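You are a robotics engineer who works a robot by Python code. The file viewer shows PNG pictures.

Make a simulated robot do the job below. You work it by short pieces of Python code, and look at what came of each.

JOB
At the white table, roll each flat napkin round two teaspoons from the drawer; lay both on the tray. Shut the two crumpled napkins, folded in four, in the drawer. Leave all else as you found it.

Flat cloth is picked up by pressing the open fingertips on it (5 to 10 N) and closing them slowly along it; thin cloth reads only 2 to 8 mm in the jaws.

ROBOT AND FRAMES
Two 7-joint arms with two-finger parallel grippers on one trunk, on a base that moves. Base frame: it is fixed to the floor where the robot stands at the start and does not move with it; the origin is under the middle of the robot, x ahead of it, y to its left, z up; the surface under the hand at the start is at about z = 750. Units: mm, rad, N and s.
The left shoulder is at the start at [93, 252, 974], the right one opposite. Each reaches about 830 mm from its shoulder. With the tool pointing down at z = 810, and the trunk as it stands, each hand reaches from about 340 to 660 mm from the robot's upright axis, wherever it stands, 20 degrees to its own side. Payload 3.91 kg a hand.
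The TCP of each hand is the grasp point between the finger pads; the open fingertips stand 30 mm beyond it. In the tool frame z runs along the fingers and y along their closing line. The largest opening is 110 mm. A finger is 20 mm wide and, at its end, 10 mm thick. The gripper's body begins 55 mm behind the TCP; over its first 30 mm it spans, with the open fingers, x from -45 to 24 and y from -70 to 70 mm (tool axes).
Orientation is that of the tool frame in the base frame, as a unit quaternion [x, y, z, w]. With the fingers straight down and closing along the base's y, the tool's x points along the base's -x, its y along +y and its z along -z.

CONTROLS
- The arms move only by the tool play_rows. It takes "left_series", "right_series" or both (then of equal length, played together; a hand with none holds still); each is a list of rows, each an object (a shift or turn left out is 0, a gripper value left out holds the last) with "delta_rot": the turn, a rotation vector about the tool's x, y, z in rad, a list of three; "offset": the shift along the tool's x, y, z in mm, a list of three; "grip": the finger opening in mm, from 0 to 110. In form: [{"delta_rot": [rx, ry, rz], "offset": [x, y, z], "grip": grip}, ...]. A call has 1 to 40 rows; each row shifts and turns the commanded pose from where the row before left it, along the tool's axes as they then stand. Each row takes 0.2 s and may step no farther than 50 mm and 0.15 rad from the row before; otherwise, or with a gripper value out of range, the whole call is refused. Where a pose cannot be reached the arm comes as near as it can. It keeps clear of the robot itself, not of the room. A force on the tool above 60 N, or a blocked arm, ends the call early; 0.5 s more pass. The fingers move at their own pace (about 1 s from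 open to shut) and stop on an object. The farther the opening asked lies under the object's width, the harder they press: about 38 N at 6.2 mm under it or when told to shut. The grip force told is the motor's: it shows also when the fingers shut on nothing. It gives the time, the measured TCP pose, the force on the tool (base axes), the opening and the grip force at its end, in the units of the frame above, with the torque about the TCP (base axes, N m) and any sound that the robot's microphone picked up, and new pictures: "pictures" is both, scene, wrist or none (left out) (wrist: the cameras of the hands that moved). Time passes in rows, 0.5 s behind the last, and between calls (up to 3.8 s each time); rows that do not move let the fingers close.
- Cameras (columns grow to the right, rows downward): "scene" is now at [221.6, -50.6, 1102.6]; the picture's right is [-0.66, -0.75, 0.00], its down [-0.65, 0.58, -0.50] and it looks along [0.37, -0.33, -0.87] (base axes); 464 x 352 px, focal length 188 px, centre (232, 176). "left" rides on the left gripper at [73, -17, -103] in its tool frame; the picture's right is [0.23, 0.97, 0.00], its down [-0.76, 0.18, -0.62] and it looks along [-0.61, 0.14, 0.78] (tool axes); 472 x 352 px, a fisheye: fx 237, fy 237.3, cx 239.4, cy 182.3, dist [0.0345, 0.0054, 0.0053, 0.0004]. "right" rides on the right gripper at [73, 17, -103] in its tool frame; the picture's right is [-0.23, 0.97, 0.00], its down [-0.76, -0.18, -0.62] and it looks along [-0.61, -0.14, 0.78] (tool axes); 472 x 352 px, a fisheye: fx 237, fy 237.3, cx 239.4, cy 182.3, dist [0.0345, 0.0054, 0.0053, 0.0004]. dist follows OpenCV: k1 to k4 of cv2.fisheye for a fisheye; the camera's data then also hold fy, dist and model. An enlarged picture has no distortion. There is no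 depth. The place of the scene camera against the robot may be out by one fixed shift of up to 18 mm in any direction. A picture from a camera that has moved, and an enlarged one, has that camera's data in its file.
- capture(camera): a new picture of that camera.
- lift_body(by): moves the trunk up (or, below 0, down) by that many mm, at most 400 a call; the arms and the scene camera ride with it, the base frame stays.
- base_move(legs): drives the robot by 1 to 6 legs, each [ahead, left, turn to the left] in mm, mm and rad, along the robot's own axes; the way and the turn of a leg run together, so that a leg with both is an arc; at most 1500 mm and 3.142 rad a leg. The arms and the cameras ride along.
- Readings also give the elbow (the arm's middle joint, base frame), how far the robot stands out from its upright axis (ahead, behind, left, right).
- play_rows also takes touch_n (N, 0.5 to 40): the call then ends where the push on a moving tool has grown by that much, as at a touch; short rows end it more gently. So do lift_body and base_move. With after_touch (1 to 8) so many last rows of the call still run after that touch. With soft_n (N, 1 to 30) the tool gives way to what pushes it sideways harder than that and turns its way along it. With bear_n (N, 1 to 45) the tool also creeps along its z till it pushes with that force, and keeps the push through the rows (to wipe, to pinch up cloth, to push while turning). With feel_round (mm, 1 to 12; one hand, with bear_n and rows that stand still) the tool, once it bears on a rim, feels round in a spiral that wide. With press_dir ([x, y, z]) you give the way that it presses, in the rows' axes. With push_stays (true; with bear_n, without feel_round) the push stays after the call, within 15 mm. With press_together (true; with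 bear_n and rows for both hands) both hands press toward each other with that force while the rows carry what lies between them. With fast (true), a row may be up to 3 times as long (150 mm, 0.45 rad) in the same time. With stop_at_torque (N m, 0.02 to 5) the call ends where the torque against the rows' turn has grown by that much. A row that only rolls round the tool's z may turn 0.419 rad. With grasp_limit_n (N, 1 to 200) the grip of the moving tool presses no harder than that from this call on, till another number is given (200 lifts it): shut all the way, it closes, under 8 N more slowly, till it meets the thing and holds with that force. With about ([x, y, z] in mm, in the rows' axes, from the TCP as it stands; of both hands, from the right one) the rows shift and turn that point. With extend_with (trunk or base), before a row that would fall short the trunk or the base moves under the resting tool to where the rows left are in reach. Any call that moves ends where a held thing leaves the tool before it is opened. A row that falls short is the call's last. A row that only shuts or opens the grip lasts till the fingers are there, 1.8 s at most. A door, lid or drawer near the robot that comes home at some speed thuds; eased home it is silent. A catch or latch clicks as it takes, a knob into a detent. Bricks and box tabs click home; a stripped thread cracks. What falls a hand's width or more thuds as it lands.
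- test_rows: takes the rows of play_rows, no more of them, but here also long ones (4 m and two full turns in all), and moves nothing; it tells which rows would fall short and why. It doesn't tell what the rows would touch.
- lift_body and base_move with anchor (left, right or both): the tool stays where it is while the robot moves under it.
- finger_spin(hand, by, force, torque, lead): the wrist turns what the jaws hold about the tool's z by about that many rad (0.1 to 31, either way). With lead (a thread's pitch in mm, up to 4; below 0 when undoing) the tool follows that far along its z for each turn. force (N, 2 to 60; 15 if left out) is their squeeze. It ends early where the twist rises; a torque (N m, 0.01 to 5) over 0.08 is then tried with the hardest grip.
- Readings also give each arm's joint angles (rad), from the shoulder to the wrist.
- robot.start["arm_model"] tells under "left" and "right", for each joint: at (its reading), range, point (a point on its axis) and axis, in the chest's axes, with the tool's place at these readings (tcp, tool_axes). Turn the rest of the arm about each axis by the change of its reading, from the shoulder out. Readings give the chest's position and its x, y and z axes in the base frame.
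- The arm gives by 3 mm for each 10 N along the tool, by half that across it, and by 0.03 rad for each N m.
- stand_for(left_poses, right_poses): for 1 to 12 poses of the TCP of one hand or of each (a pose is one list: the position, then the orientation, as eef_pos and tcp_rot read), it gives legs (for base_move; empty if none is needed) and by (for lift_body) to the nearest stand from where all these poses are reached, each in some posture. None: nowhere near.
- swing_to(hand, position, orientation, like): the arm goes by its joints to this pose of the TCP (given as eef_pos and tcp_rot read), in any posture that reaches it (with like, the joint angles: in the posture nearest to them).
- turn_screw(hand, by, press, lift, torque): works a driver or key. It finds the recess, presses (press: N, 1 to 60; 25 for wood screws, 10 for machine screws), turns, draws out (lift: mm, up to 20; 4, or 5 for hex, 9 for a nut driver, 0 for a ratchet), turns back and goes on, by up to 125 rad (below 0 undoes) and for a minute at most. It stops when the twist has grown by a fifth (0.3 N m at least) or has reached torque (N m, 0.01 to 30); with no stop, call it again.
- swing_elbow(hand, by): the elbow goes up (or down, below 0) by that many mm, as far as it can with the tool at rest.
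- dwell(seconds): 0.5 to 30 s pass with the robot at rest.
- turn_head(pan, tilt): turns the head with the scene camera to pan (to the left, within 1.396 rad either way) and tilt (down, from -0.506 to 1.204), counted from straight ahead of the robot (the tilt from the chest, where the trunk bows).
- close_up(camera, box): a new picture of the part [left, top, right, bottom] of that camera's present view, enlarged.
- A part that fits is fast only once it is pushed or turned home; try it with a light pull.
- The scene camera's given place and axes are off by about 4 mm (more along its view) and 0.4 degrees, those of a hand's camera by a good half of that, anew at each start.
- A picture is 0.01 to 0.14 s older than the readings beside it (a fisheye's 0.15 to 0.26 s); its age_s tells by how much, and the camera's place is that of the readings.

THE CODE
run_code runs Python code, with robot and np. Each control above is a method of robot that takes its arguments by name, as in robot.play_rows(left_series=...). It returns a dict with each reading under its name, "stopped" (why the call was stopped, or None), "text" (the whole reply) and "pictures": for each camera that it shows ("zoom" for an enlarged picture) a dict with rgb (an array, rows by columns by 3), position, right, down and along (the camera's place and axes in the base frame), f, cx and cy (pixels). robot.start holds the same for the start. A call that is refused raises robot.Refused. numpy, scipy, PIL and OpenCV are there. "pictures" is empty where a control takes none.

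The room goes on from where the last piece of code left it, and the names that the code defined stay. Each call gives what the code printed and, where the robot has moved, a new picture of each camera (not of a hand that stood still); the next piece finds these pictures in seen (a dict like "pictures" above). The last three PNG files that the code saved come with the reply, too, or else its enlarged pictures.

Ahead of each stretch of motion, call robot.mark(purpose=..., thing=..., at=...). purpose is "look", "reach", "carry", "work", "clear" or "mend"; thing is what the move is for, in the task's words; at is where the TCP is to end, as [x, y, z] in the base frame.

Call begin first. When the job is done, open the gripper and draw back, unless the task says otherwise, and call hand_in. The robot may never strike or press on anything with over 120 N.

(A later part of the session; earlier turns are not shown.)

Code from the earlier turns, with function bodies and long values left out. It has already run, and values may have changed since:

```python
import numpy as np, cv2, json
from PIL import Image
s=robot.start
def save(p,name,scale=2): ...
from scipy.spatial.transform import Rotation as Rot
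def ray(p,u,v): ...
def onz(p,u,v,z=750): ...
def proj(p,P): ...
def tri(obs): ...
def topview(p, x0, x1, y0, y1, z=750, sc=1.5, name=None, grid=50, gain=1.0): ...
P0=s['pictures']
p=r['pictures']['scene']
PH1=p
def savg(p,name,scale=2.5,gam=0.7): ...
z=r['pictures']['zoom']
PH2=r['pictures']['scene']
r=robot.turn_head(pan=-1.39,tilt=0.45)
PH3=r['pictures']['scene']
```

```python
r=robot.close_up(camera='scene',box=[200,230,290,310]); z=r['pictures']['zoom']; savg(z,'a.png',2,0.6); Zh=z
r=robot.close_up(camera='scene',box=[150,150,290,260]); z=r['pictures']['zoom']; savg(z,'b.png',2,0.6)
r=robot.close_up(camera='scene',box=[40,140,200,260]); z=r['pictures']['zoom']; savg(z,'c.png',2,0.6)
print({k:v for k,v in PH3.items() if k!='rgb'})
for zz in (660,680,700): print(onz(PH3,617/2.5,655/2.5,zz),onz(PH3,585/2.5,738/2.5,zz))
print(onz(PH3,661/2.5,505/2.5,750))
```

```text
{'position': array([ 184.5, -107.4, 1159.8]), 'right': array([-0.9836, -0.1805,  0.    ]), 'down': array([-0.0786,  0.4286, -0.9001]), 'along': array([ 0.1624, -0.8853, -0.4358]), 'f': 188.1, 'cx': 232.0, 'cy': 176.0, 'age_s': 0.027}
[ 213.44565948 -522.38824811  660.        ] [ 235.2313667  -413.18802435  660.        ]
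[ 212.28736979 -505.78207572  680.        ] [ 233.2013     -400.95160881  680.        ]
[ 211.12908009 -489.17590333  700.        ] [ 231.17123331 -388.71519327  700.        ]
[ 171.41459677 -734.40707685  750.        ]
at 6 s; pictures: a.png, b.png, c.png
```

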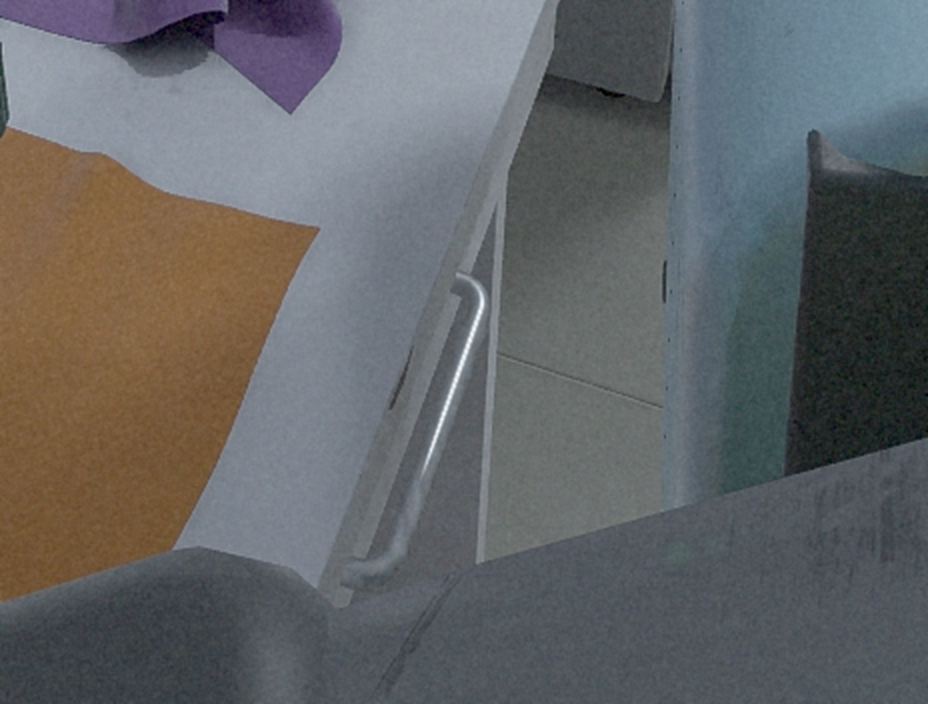

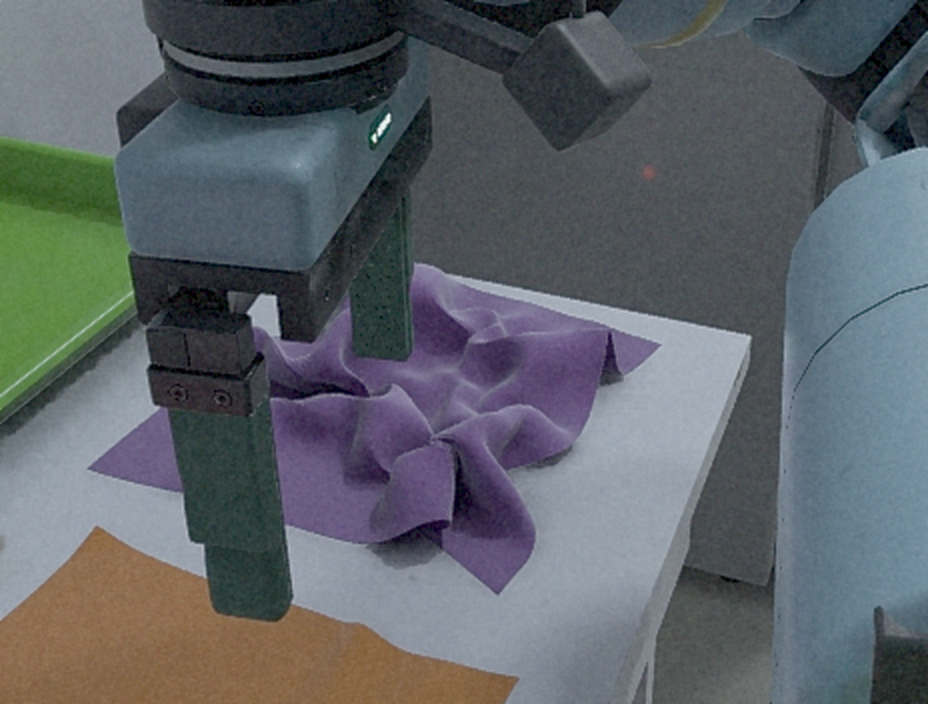

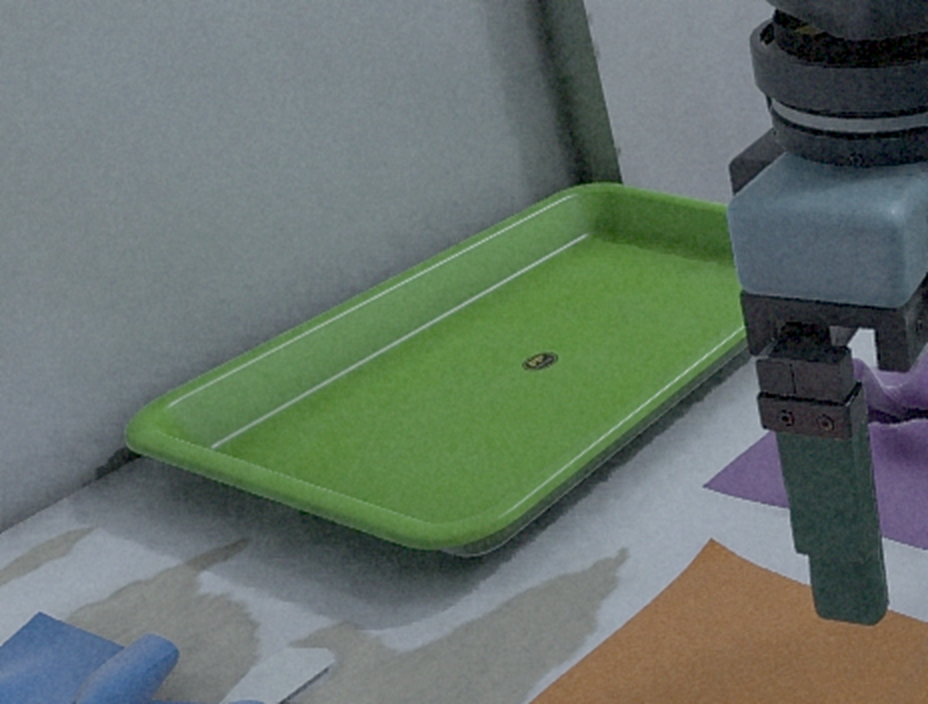

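```python
AM=robot.start['arm_model']
def fk_chest(hand,q,full=False):
    m=AM[hand]; R=np.eye(3); t=np.zeros(3); pts=[];axs=[]
    for i in range(7):
        a=np.array(m['axis'][i]);a/=np.linalg.norm(a); p=np.array(m['point'][i])
        pts.append(R@p+t); axs.append(R@a)
        Ri=Rot.from_rotvec(a*(q[i]-m['at'][i])).as_matrix()
        t=R@(p-Ri@p)+t; R=R@Ri
    T=np.array(m['tool_axes']).T
    U,_,Vt=np.linalg.svd(T); T=U@Vt
    P=R@np.array(m['tcp'])+t; RR=R@T
    return (P,RR,np.array(pts),np.array(axs)) if full else (P,RR)
def chest_of(r):
    return np.array(r['chest position']),np.array(r['chest axes']).T
def fk(hand,q,r):
    c,C=chest_of(r); P,RR,pts,axs=fk_chest(hand,q,True)
    return c+C@P, C@RR, c+pts@C.T
for h in ('left','right'):
    P,RR,pts=fk(h,s[h+'_joint angles'],s); print(P.round(1),Rot.from_matrix(RR).as_quat().round(3)); print(pts.round(0))
# table edge from right cam
e=[onz(P0['right'],u/2.5,v/2.5) for u,v in [(37,180),(200,117),(400,70),(700,49),(900,66),(1170,124)]]
print(np.round(e,1))
e=np.array(e); A=np.polyfit(e[:,1],e[:,0],1); print(A,np.arctan(A[0]))
print('wood table',onz(PH2,150/2.5,467/2.5,750), 'sink',onz(PH3,862/2.5,290/2.5,900),'fridge',onz(PH3,735/2.5,290/2.5,850))
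```

```text
[496.2 -16.8 964.5] [ 0.002  1.    -0.002  0.   ]
[[  93.  182.  974.]
 [  93.  252.  974.]
 [ 191.  263.  991.]
 [ 420.  261. 1041.]
 [ 464.  177. 1080.]
 [ 496.  -16. 1155.]
 [ 496.  -16. 1099.]]
[ 316.  -386.1  928.7] [-0.003  1.    -0.     0.005]
[[  93. -182.  974.]
 [  93. -252.  974.]
 [  93. -352.  973.]
 [ 118. -585.  987.]
 [ 193. -535. 1037.]
 [ 314. -386. 1119.]
 [ 315. -386. 1064.]]
[[ 188.4 -692.2  750. ]
 [ 208.9 -563.6  750. ]
 [ 228.1 -456.4  750. ]
 [ 252.3 -325.7  750. ]
 [ 269.8 -232.1  750. ]
 [ 301.4  -49.3  750. ]]
[1.77807996e-01 3.10221350e+02] 0.1759689179288537
wood table [-436.9490067   968.42039346  750.        ] sink [ -518.5679038  -2082.29505978   900.        ] fridge [ -100.39657272 -2360.80592756   850.        ]
at 6 s; pictures: none, as the robot has not moved
```

```python
print('fridge foot',onz(Zh,332,50,20))
TH=-0.176
RT=Rot.from_euler('z',TH).as_matrix()   # table frame (u,v,z) -> base
def T2B(p): return RT@np.array(p,float)
def B2T(p): return np.array(p,float)@RT
ST={'r':r}
def upd(r):
    ST['r']=r; return r
upd(robot.turn_head(pan=-0.3,tilt=0.75))
def leg_to(u,v,head=TH):
    x,y,h=ST['r']['robot x, y, heading']
    tgt=T2B([u,v,0])[:2]; d=Rot.from_euler('z',-h).as_matrix()[:2,:2]@(tgt-np.array([x,y])); th=head-h
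    if abs(th)>1e-4:
        V=np.array([[np.sin(th),-(1-np.cos(th))],[1-np.cos(th),np.sin(th)]])/th; d=np.linalg.solve(V,d)
    return [float(d[0]),float(d[1]),float(th)]
lg=leg_to(-380,-130); print(lg)
robot.mark(purpose="reach",thing="drawer",at=[-150,-490,928])
r=upd(robot.base_move(legs=[lg])); print(r['text'])
print(B2T([*r['robot x, y, heading'][:2],0]))
PH4=r['pictures']['scene']; savg(PH4,'a.png',2.5,0.65)
```

```text
fridge foot [  105.78297179 -1280.9301878     20.        ]
[-388.80326512779055, -98.18266123322, -0.174]
t: 10.8
left_eef_pos: [92.0, -165.0, 964.4]
left_tcp_rot: [0.088, 0.996, -0.002, 0.001]
left_wrist_force: [0.3, -0.1, -0.2]
left_wrist_torque: [0.02, 0.04, 0.0]
left_opening: 110.0
left_grasp_force: 0.1
left_joint angles: [2.393, 0.112, -1.239, 1.464, 1.716, -1.93, 1.403]
left_elbow: [64.9, 121.8, 1040.9]
right_eef_pos: [-147.9, -498.2, 928.6]
right_tcp_rot: [0.083, 0.997, 0.0, 0.004]
right_wrist_force: [-0.1, -0.1, 0.1]
right_wrist_torque: [0.02, 0.01, -0.01]
right_opening: 110.0
right_grasp_force: 0.1
right_joint angles: [0.595, 1.562, 0.637, 2.374, 2.0, -1.965, 0.881]
right_elbow: [-376.1, -661.1, 987.1]
trunk travel left (down, up): [-232.0, 282.0]
robot x, y, heading: [-394.6, -65.4, -0.173]
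stands out: [540.0, 320.0, 330.0, 650.0]
chest position: [-317.5, -77.2, 986.2]
chest axes: [[0.7857, -0.1354, -0.6036], [0.1699, 0.9855, 0.0001], [0.5948, -0.1026, 0.7973]]
head pan, tilt: [-0.298, 0.752]
[-377.0531273  -133.48130654    0.        ]
at 11 s; pictures: scene, right, left, a.png
```

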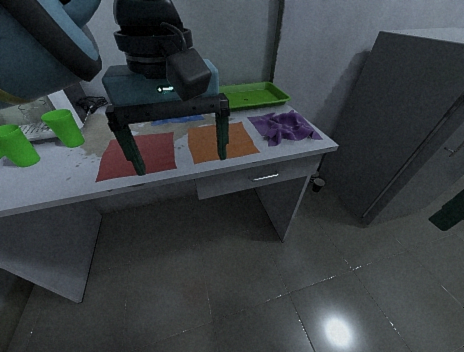

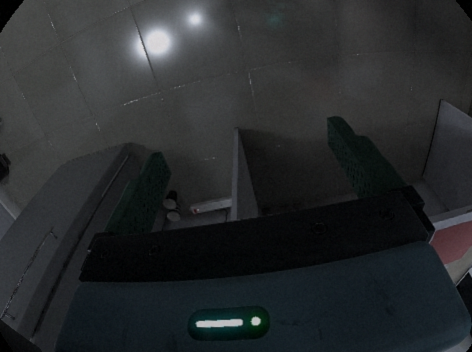

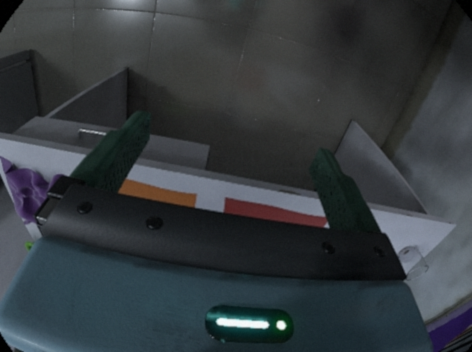

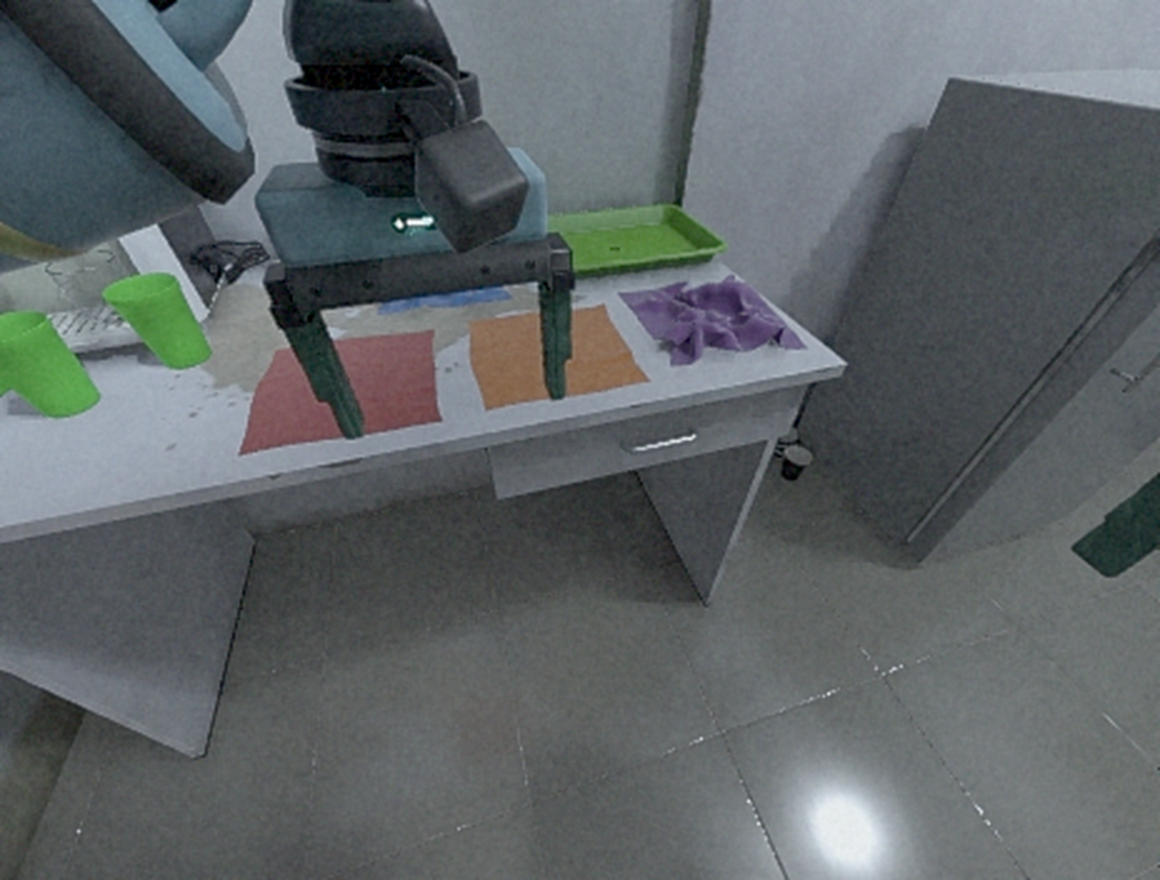

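```python
def zoom(cam,box,name=None,sc=2,gam=0.6):
    z=robot.close_up(camera=cam,box=box)['pictures']['zoom']
    if name: savg(z,name,sc,gam)
    return z
Z1=zoom('scene',[225,150,305,210],'a.png')
Z2=zoom('scene',[185,120,345,240],'b.png')
Z3=zoom('left',[30,90,160,190],'c.png')
print({k:v for k,v in Z3.items() if k!='rgb'})
```

```text
{'position': array([  18.1, -169.1, 1067.4]), 'right': array([-0.0521,  0.9986, -0.0019]), 'down': array([0.7814, 0.0419, 0.6225]), 'along': array([ 0.6218,  0.0309, -0.7826]), 'f': 535.5, 'cx': 657.5, 'cy': 369.2, 'age_s': 0.173}
at 11 s; pictures: a.png, b.png, c.png
```

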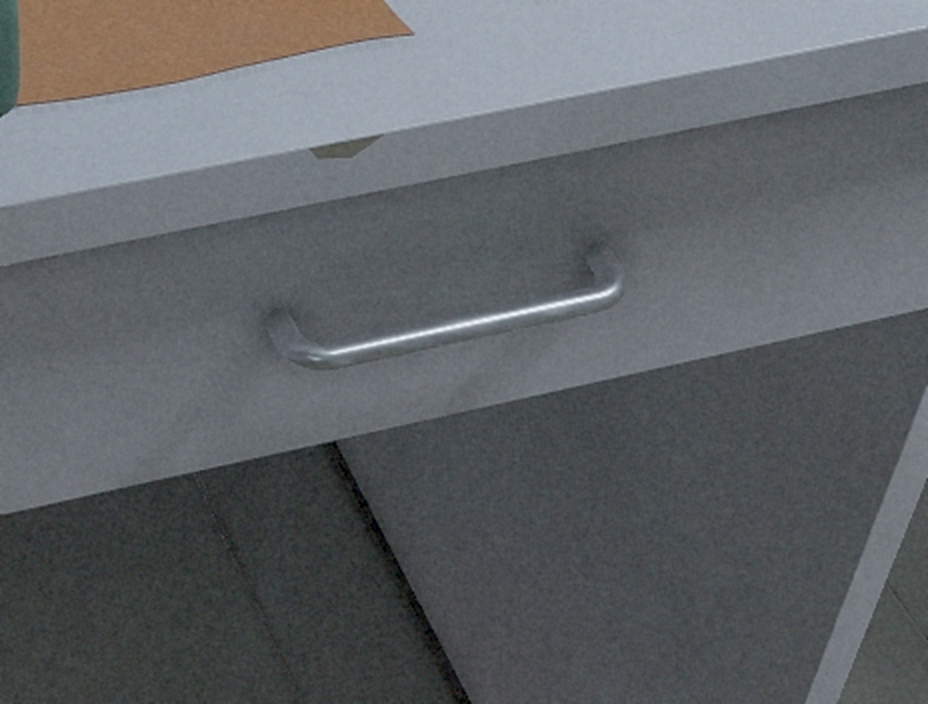

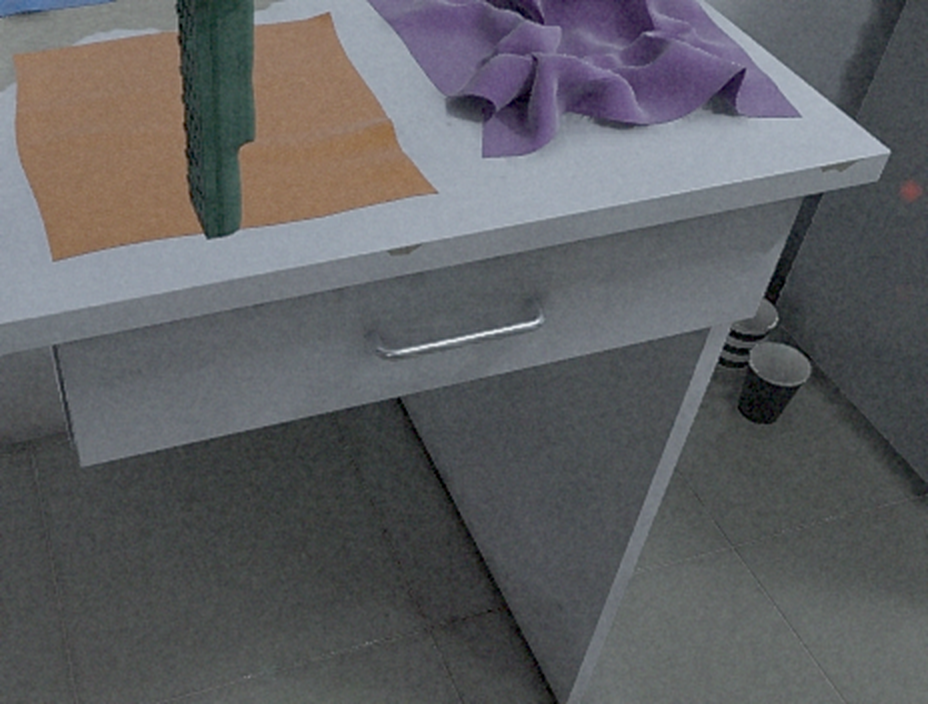

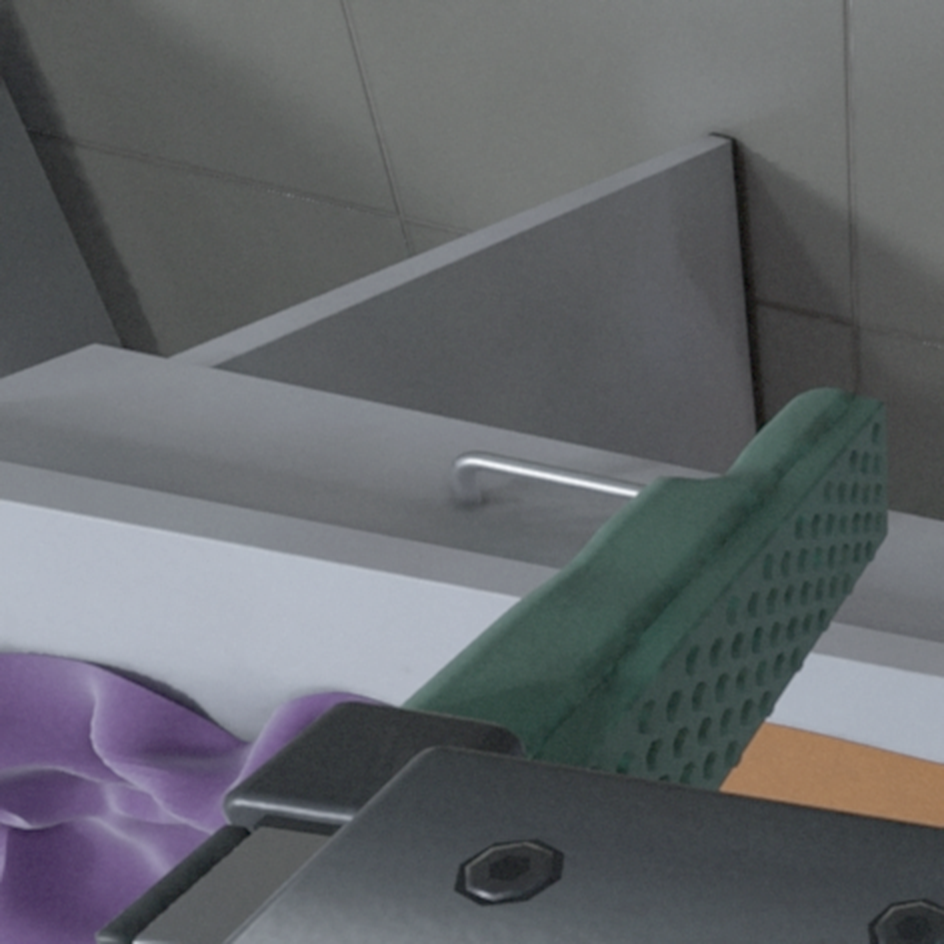

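```python
from scipy.optimize import least_squares
def O(p,u,v,sc,kind,head=0): return (p,u/sc,v/sc,kind,head)
S0=P0['scene'];R0=P0['right'];L0=P0['left']
obs={
'rFL':[O(S0,288,409,2.5,'s'),O(R0,1130,468,2.5,'r'),O(L0,589,305,2.5,'l'),O(PH1,913,362,2.5,'s')],
'rFR':[O(S0,516,317,2.5,'s'),O(L0,241,178,2.5,'l'),O(PH3,154,840,2.5,'s'),O(PH4,434,331,2.5,'s',-.173)],
'rNR':[O(S0,637,493,2.5,'s'),O(R0,1009,149,2.5,'r'),O(PH4,441,420,2.5,'s',-.173)],
'rNL':[O(S0,362,643,2.5,'s'),O(PH1,719,509,2.5,'s'),O(PH4,240,454,2.5,'s',-.173)],
'oFL':[O(S0,558,293,2.5,'s'),O(R0,844,487,2.5,'r'),O(L0,167,167,2.5,'l'),O(PH3,220,763,2.5,'s'),O(Z2,13,53,2,'s',-.173)],
'oFR':[O(S0,729,222,2.5,'s'),O(R0,511,492,2.5,'r'),O(PH3,408,582,2.5,'s'),O(Z2,330,13,2,'s',-.173)],
'oNL':[O(S0,685,457,2.5,'s'),O(R0,922,149,2.5,'r'),O(Z2,53,260,2,'s',-.173)],
'oNR':[O(R0,471,142,2.5,'r'),O(Zh,319,228,2,'s'),O(Z2,438,193,2,'s',-.173)],
'tR':[O(R0,36,180,2.5,'r'),O(PH3,661,505,2.5,'s'),O(Z2,890,151,2,'s',-.173)],
'hR':[O(Z1,598,257,2,'s',-.173),O(Z3,468,495,2,'l',-.173),O(Zh,452,281,2,'s')],
'hL':[O(Z1,279,320,2,'s',-.173),O(Zh,345,572,2,'s')],
'bR':[O(Z1,615,290,2,'s',-.173),O(Z3,466,466,2,'l',-.173),O(Zh,481,296,2,'s')],
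'dBR':[O(Z2,753,316,2,'s',-.173),O(Z3,95,344,2,'l',-.173)],
}
names=list(obs)
def resid(x):
    sh=x[:3]; zt=x[3]; out=[]
    for i,n in enumerate(names):
        X=x[4+3*i:7+3*i]
        for p,u,v,k,h in obs[n]:
            o,d=ray(p,u,v)
            if k=='s': o=o+Rot.from_euler('z',h).apply(sh)
            out+=list(np.cross(X-o,d)/2.5)
        if n[0] in 'rot': out.append((X[2]-zt)/0.7)
    out+=list(sh/15)
    return np.array(out)
x0=np.concatenate([[0,0,0,750]]+[tri([o[:3] for o in obs[n]])[0] for n in names])
sol=least_squares(resid,x0); x=sol.x
print('shift',x[:3].round(1),'zt',x[3].round(1),'rms',np.sqrt(np.mean(sol.fun**2))*2.5)
for i,n in enumerate(names): print(n,B2T(x[4+3*i:7+3*i]).round(1))
SH=x[:3].copy()
```

```text
shift [  9.6   5.8 -13.3] zt 757.1 rms 1.7921086414846767
rFL [555.3  93.2 757.1]
rFR [ 545.7 -124.4  757.1]
rNR [ 337.1 -117.5  757.1]
rNL [344.2  99.  756.9]
oFL [ 553.6 -175.3  757.4]
oFR [ 548.6 -391.3  757.2]
oNL [ 342.4 -168.9  757. ]
oNR [ 338.3 -382.   757. ]
tR [ 302.  -650.5  756.9]
hR [ 311.4 -445.1  676.5]
hL [ 311.9 -338.9  680.8]
bR [ 301.6 -446.7  671.4]
dBR [ 285.9 -586.5  655.2]
at 11 s; pictures: none, as the robot has not moved
```

```python
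from scipy.spatial.transform import Slerp
from scipy.interpolate import PchipInterpolator, CubicSpline
def pose(h,r=None):
    r=r or ST['r']
    return B2T(r[h+'_eef_pos']), RT.T@Rot.from_quat(r[h+'_tcp_rot']).as_matrix()
def frame(z,y):
    z=np.array(z,float);z/=np.linalg.norm(z);y=np.array(y,float);y-=z*(y@z);y/=np.linalg.norm(y)
    return np.stack([np.cross(y,z),y,z],1)
def Rz(a): return Rot.from_euler('z',a).as_matrix()
def Rx(a): return Rot.from_euler('x',a).as_matrix()
def Ry(a): return Rot.from_euler('y',a).as_matrix()
DOWN=frame([0,0,-1],[0,1,0])
def down(yaw=0): return Rz(yaw)@DOWN
def to_rows(h,poses,start=None):
    p,R=start or pose(h); rows=[]
    for it in poses:
        P,Q=it[0],it[1]
        row={'offset':[float(a) for a in R.T@(np.array(P)-p)],'delta_rot':[float(a) for a in Rot.from_matrix(R.T@Q).as_rotvec()]}
        if len(it)>2 and it[2] is not None: row['grip']=float(it[2])
        rows.append(row); p,R=np.array(P,float),Q
    return rows
def dense(h,wps,start=None,rnd=25):
    # polyline through waypoints (pos,R[,grip]) with rounded corners; returns dense samples and cost
    p,R=start or pose(h); g=ST['r'][h+'_opening']
    Ps=[p];Rs=[R];Gs=[np.nan]
    for w in wps:
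        Ps.append(np.array(w[0],float)); Rs.append(Rs[-1] if w[1] is None else w[1]); Gs.append(w[2] if len(w)>2 and w[2] is not None else np.nan)
    cost=[0]
    for i in range(1,len(Ps)):
        cost.append(cost[-1]+max(np.linalg.norm(Ps[i]-Ps[i-1]),Rot.from_matrix(Rs[i-1].T@Rs[i]).magnitude()*333,1e-3))
    cost=np.array(cost); S=np.linspace(0,cost[-1],max(int(cost[-1]),10)+1)
    P=np.stack([np.interp(S,cost,np.array(Ps)[:,k]) for k in range(3)],1)
    Q=Slerp(cost,Rot.from_matrix(Rs))(S).as_quat()
    for i in range(1,len(Q)):
        if Q[i]@Q[i-1]<0: Q[i]*=-1
    if rnd and len(wps)>1:
        k=min(int(rnd),len(S)-1); w=np.hanning(2*k+1); w/=w.sum()
        def sm(A):
            E=np.concatenate([2*A[0]-A[k:0:-1],A,2*A[-1]-A[-2:-k-2:-1]])
            return np.stack([np.convolve(E[:,j],w,'valid') for j in range(A.shape[1])],1)
        P=sm(P);Q=sm(Q)
    G=np.array([Gs[min(max(np.searchsorted(cost,s_,side='left'),1),len(Gs)-1)] for s_ in S])
    return S,P,Q,G
def profile(n,ramp=3):
    v=np.ones(n); k=min(ramp,n//2)
    for i in range(k): v[i]=v[n-1-i]=np.sin((i+1)/(k+1)*np.pi/2)**1.5
    return np.cumsum(v)/v.sum()
def nrows(L,step,ramp=3):
    n=1
    while np.max(np.diff(np.concatenate([[0],profile(n,ramp)])))*L>step: n+=1
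    return n
def sample(D,n,ramp=3):
    S,P,Q,G=D; out=[]
    for f in profile(n,ramp):
        s_=f*S[-1]; p=np.array([np.interp(s_,S,P[:,k]) for k in range(3)]); q=np.array([np.interp(s_,S,Q[:,k]) for k in range(4)])
        g=G[min(np.searchsorted(S,s_-1e-6),len(S)-1)]
        out.append((p,Rot.from_quat(q).as_matrix(),None if np.isnan(g) else g))
    return out
def plan(L=None,R=None,step=42,rnd=25,ramp=3):
    Ds={h:dense(h,w,rnd=rnd) for h,w in (('left',L),('right',R)) if w}
    n=max(nrows(D[0][-1],step,ramp) for D in Ds.values())
    return {h:sample(D,n,ramp) for h,D in Ds.items()}
def series(pl): return {h+'_series':to_rows(h,ps) for h,ps in pl.items()}
def test(pl,show=True):
    t=robot.test_rows(**series(pl))
    if show: print(t['text'])
    return t
def rep(r=None):
    r=r or ST['r']
    print('t',r['t'],'stopped',r['stopped'])
    for h in ('left','right'):
        p,R=pose(h,r)
        print(h,p.round(1),'z',R[:,2].round(2),'y',R[:,1].round(2),'F',B2T(r[h+'_wrist_force']).round(1),'open',r[h+'_opening'],'gf',r[h+'_grasp_force'],'q',np.round(r[h+'_joint angles'],2),'elb',B2T(r[h+'_elbow']).round(0))
    known=('t:','left_','right_','trunk','robot x','stands','chest','head pan')
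    for l in r['text'].split('\n'):
        if not l.startswith(known): print('>>',l)
def play(pl,**kw):
    se=series(pl); n=len(next(iter(se.values())))
    for i in range(0,n,40):
        r=upd(robot.play_rows(**{k:v[i:i+40] for k,v in se.items()},**kw))
        if r['stopped']: break
    return r
def mark(purpose,thing,at): robot.mark(purpose=purpose,thing=thing,at=[float(a) for a in T2B(at).round(0)])
def ik_track(h,poses,r=None,q0=None):
    r=r or ST['r']; c,C=chest_of(r); q=np.array(q0 if q0 is not None else r[h+'_joint angles'],float); rg=np.array(AM[h]['range']); out=[]
    for it in poses:
        Pt=C.T@(T2B(it[0])-c); Rt=C.T@RT@it[1]
        for k in range(30):
            P,RR,pts,axs=fk_chest(h,q,True)
            e=np.concatenate([(Pt-P)/300,Rot.from_matrix(Rt@RR.T).as_rotvec()])
            if np.linalg.norm(e)<1e-3: break
            J=np.concatenate([np.cross(axs,P-pts).T/300,axs.T])
            m=np.minimum(q-rg[:,0],rg[:,1]-q); W=np.diag(np.clip(m/0.4,0.02,1))
            dq=W@J.T@np.linalg.solve(J@W@J.T+1e-4*np.eye(6),e)
            q=np.clip(q+dq*min(1,0.3/np.abs(dq).max()),rg[:,0],rg[:,1])
        out.append((q.copy(),np.linalg.norm(e)))
    return out
rep()
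for sgn in (1,-1):
    Rh=frame([1,0,-0.1],[0,0,sgn])
    pl=plan(R=[([200,-392,682],Rh,40),([275,-392,675],Rh),([0,-392,675],Rh)])
    print(sgn,len(pl['right'])); 
    o=ik_track('right',pl['right'])
    for q,e in o[::4]: print(q.round(2),round(e,3))
    test(pl)
```

```text
t 10.8 stopped None
left [ 119.5 -146.3  964.4] z [ 0. -0. -1.] y [ 0.  1. -0.] F [ 0.3 -0.  -0.2] open 110.0 gf 0.1 q [ 2.39  0.11 -1.24  1.46  1.72 -1.93  1.4 ] elb [  43.  131. 1041.]
right [ -58.4 -516.4  928.6] z [ 0.01  0.   -1.  ] y [-0.01  1.    0.  ] F [-0.1 -0.1  0.1] open 110.0 gf 0.1 q [ 0.6   1.56  0.64  2.37  2.   -1.96  0.88] elb [-255. -717.  987.]
1 28
[ 0.59  1.55  0.63  2.38  1.98 -1.95  0.89] 0.0
[ 0.56  1.34  0.54  2.43  1.69 -1.68  1.09] 0.0
[ 0.48  1.08  0.35  2.48  1.2  -1.33  1.31] 0.0
[ 0.48  0.68  0.08  2.39  0.59 -1.01  1.49] 0.0
[ 0.51  0.16 -0.01  2.1   0.12 -0.55  1.55] 0.0
[ 0.62  0.02  0.01  1.87  0.03 -0.37  1.57] 0.0
[ 0.11  0.02  0.02  2.28  0.03 -0.26  1.57] 0.0
every row is in reach
-1 27
[ 0.59  1.57  0.63  2.39  1.97 -1.94  0.86] 0.001
[ 0.37  1.82  0.53  2.51  1.53 -1.55  0.78] 0.044
[-0.05  2.16  0.47  2.51  0.79 -1.35  1.03] 0.135
[-0.49  2.43  0.44  2.41  0.13 -1.52  1.14] 0.0
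[-0.84  2.55  0.46  2.03 -0.38 -1.56  0.98] 0.0
[-0.89  2.55  0.47  1.97 -0.44 -1.56  0.97] 0.0
[-1.1   2.46  0.39  2.33 -0.73 -2.01  0.78] 0.0
right hand would fall short: row 5, 6, 7, 8, 9, 10, 11, 12, 13, 14, 15, 16, 17, 21, 22, 23, 24, 25, 26 (row 5: joint 4 at its end (1 is at the shoulder); short by 17.0 mm and 0.105 rad; another posture of the arm reaches the last pose; with extend_with the robot looks for a place from which the rows are in reach)
at 11 s; pictures: scene
```

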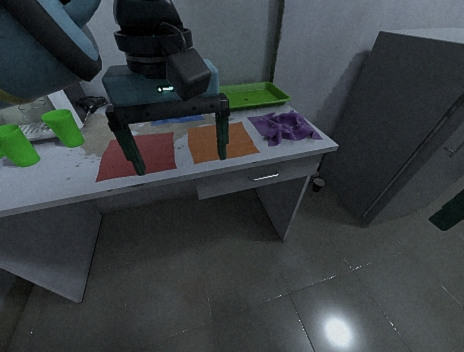

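```python
RH=frame([1,0,-0.1],[0,0,1])
pl=plan(R=[([205,-392,682],RH,40)],L=[([40,110,930],DOWN)])
t=test(pl)
mark("reach","drawer handle",[205,-392,682])
r=play(pl,pictures='both'); rep()
PR1=r['pictures']['right']; PS1=r['pictures']['scene']
savg(PR1,'a.png',2.5,0.6); savg(PS1,'b.png',2.5,0.6)
```

```text
every row is in reach
t 15.1 stopped None
left [ 41.1 109.8 930.2] z [ 0. -0. -1.] y [ 0.  1. -0.] F [ 0.  -0.2  0.3] open 110.0 gf 0.0 q [ 2.5   0.98 -1.41  2.16  1.93 -1.8   1.23] elb [ -85.  381. 1038.]
right [ 205.4 -391.6  681.7] z [ 1.   0.  -0.1] y [0.1 0.  1. ] F [0.9 0.7 0.7] open 39.6 gf 0.0 q [ 0.55  0.03  0.01  1.96  0.02 -0.39  1.58] elb [-287. -393.  641.]
>> left joints allow a turn about the tool's z of: [4.189, -1.745]
>> right joints allow a turn about the tool's z of: [1.047, -6.283]
at 15 s; pictures: scene, right, left, a.png, b.png
```

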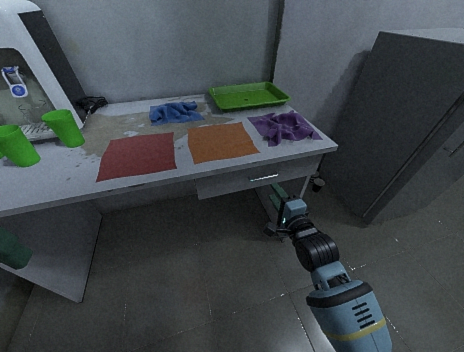

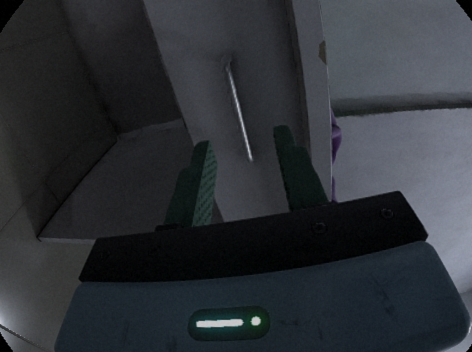

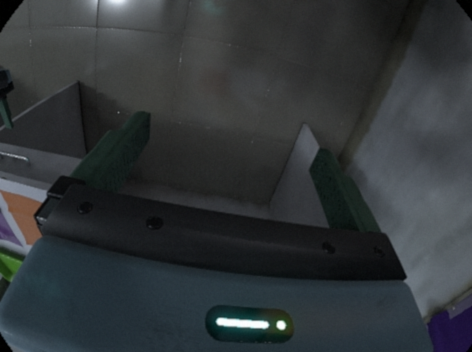

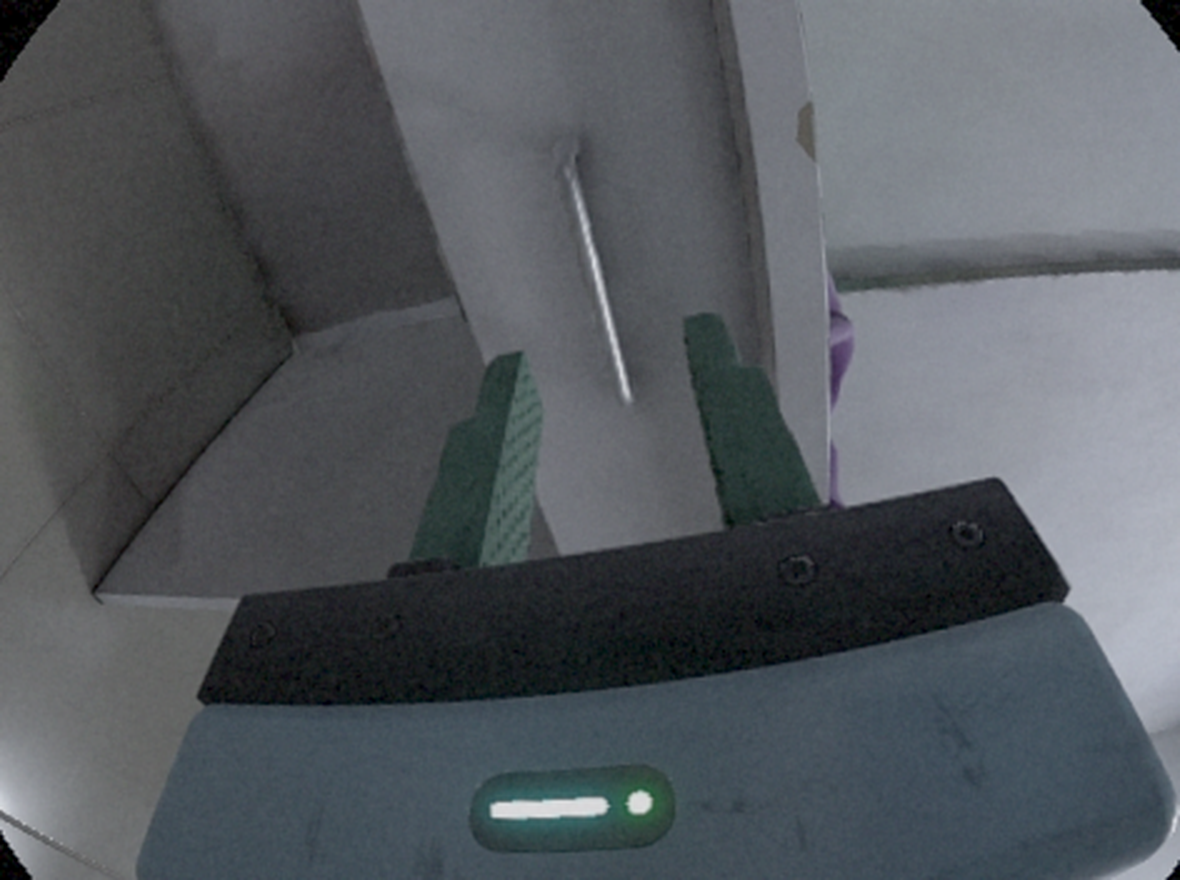

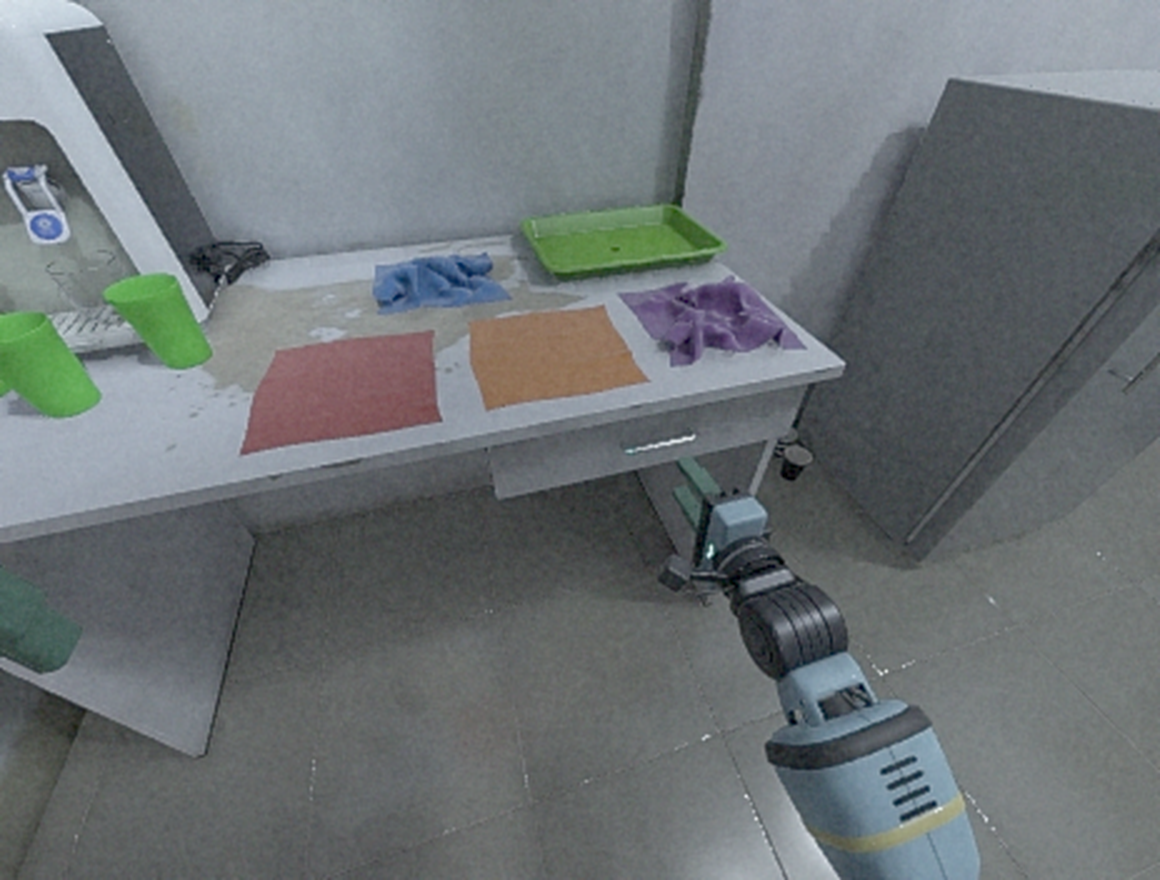

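```python
def fix(p,r=None):
    # scene picture with the fitted shift
    r=r or ST['r']; q=dict(p); h=r['robot x, y, heading'][2]
    q['position']=np.array(p['position'])+Rz(h)@SH; return q
Z1f=fix(Z1);Z2f=fix(Z2)
Z4=zoom('right',[190,40,300,180],'a.png',2,0.5)
print(Z4['rgb'].shape)
for nm,a,b in [('barL',(322,358),(569,170)),('barR',(606,293),(628,398)),('mountL',(279,320),(570,150))]:
    X,res=tri([(Z1f,a[0]/2,a[1]/2),(PR1,b[0]/2.5,b[1]/2.5)]); print(nm,B2T(X).round(1),np.round(res,1))
X,res=tri([(Z1f,345/2,148/2),(PR1,807/2.5,130/2.5)]); print('chip',B2T(X).round(1),np.round(res,1))
X,res=tri([(Z2f,82/2,465/2),(PR1,365/2.5,20/2.5)]);
def onu(p,a,b,u):
    o,d=ray(p,a,b);o=B2T(o);d=B2T(d);return o+d*(u-o[0])/d[0]
for a,b in [(82,465),(753,316),(57,347),(803,198)]: print(onu(Z2f,a/2,b/2,322).round(1))
for a,b in [(818,150),(765,200),(745,200),(720,100),(420,180)]: print(onu(PR1,a/2.5,b/2.5,304).round(1),onu(PR1,a/2.5,b/2.5,322).round(1))
```

```text
(472, 472, 3)
barL [ 306.1 -354.2  669.1] [1.7 1.7]
barR [ 304.1 -445.8  670.8] [2.8 2.8]
mountL [ 327.3 -349.8  666.9] [2.7 2.7]
chip [ 304.6 -353.6  748.8] [1.5 1.5]
[ 322.  -166.   615.7]
[ 322.  -626.1  613.3]
[ 322.  -164.4  713.2]
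[ 322.  -627.7  712.1]
[ 304.  -362.   752.1] [ 322.  -365.9  756. ]
[ 304.  -377.1  732.5] [ 322.  -382.3  734.7]
[ 304.  -376.1  725.8] [ 322.  -381.3  727.3]
[ 304.  -341.7  722.6] [ 322.  -343.7  723.8]
[ 304.  -345.6  618. ] [ 322.  -348.   609.8]
at 15 s; pictures: a.png
```

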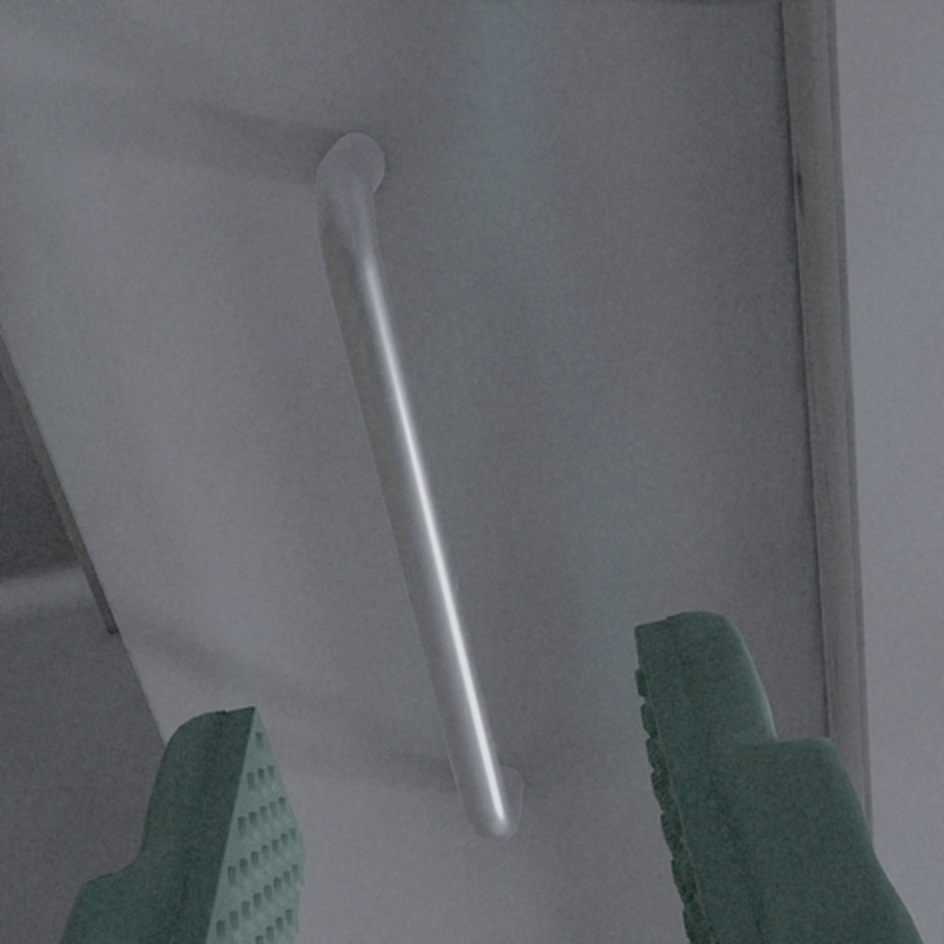

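```python
mark("reach","drawer handle",[284,-397,671])
pl=plan(R=[([284,-397,671],RH,30)],step=25)
r=play(pl); 
r=upd(robot.play_rows(right_series=[{'grip':0}],pictures='wrist')); rep()
savg(r['pictures']['right'],'a.png',2,0.6)
if 4<r['right_opening']<14:
    p,R=pose('right')
    mark("work","drawer",[p[0]-230,p[1],p[2]])
    pl=plan(R=[(p+[-230,0,0],R)],step=22)
    r=play(pl,soft_n=8,pictures='both'); rep()
    savg(r['pictures']['scene'],'b.png',2.5,0.6)
```

```text
t 17.9 stopped None
left [ 41.7 110.  929.4] z [ 0. -0. -1.] y [ 0.  1. -0.] F [ 0.3 -0.  -0.1] open 110.0 gf 0.0 q [ 2.5   0.98 -1.4   2.16  1.93 -1.8   1.23] elb [ -84.  380. 1037.]
right [ 283.1 -397.4  669.2] z [ 0.99  0.   -0.11] y [0.11 0.   0.99] F [ 0.   1.5 -3.3] open 7.6 gf 37.8 q [ 0.77  0.05  0.    1.68  0.02 -0.34  1.6 ] elb [-211. -399.  648.]
>> right joints allow a turn about the tool's z of: [1.396, -6.283]
t 21.1 stopped None
left [ 41.7 110.3 929.2] z [ 0. -0. -1.] y [ 0.  1. -0.] F [ 0.1 -0.2 -0.1] open 110.0 gf 0.0 q [ 2.5   0.98 -1.4   2.16  1.93 -1.8   1.23] elb [ -85.  380. 1037.]
right [  54.4 -395.9  668.3] z [ 0.99  0.   -0.11] y [0.11 0.   0.99] F [ 1.9  4.9 -6.9] open 7.6 gf 38.3 q [ 0.05  0.03  0.03  2.29  0.06 -0.23  1.54] elb [-444. -395.  682.]
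>> right joints allow a turn about the tool's z of: [0.873, -6.283]
at 21 s; pictures: scene, right, a.png, b.png
```

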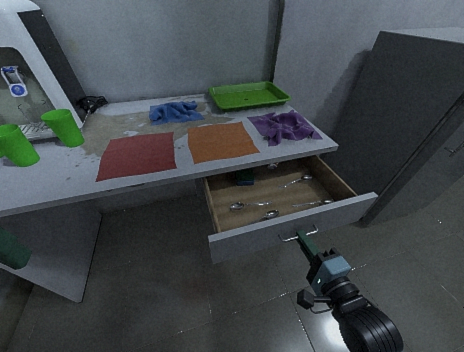

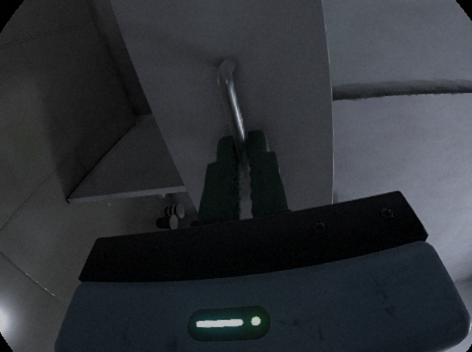

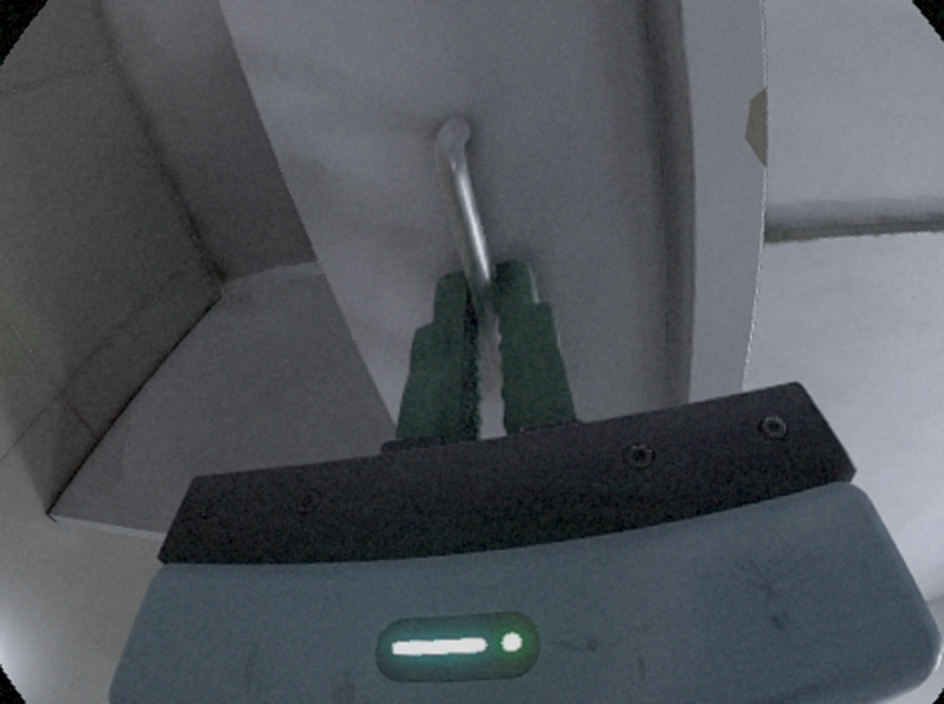

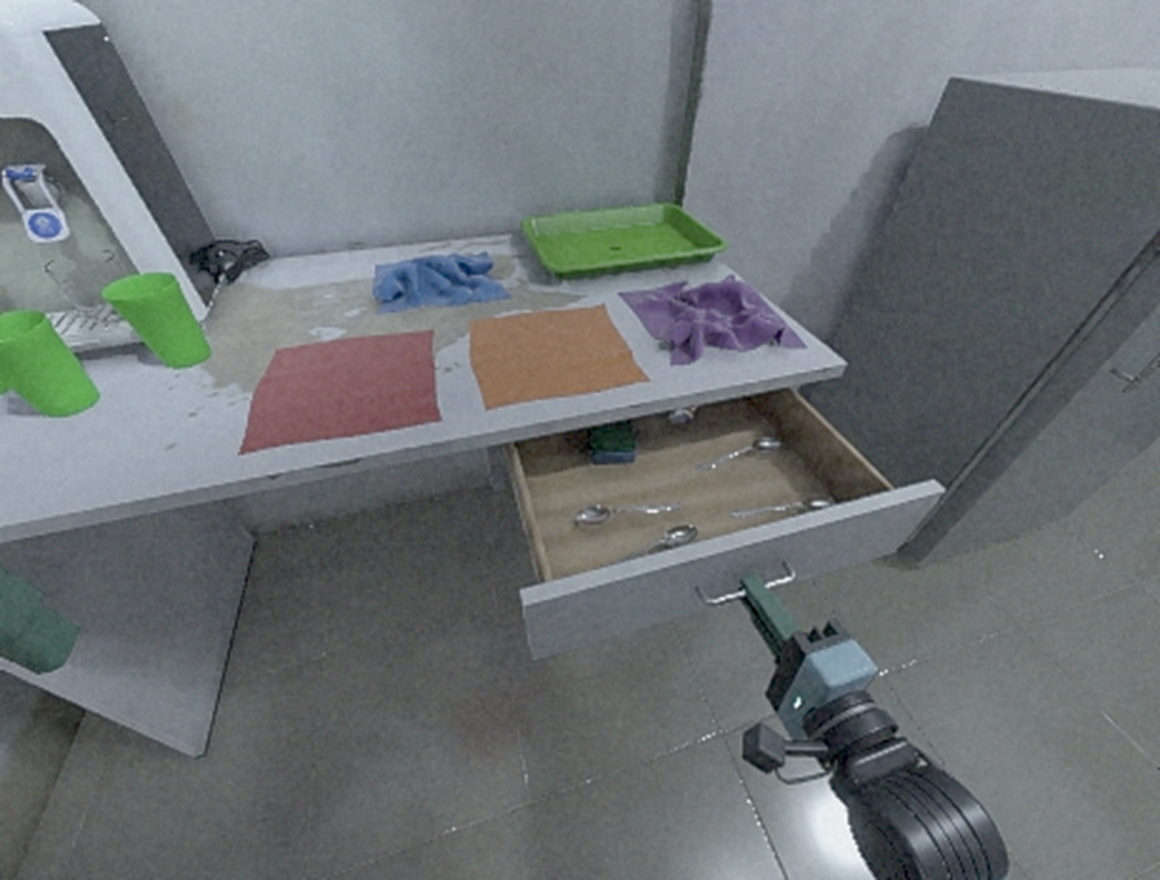

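```python
def cvt(p):
    # picture with pose given in the table frame
    q=dict(p)
    for k in ('position','right','down','along'): q[k]=B2T(p[k])
    return q
def zs(box,name=None,sc=2,gam=0.6): return cvt(fix(zoom('scene',box,name,sc,gam)))
Z5=zs([200,145,360,245],'a.png',2.5)
print(Z5['rgb'].shape)
Z6=zs([225,150,325,200],'b.png',2.5)
topview(Z5,60,450,-650,-140,z=632,sc=2.2,name='c.png',gain=1.8)
```

```text
(352, 464, 3)
at 21 s; pictures: a.png, b.png, c.png
```

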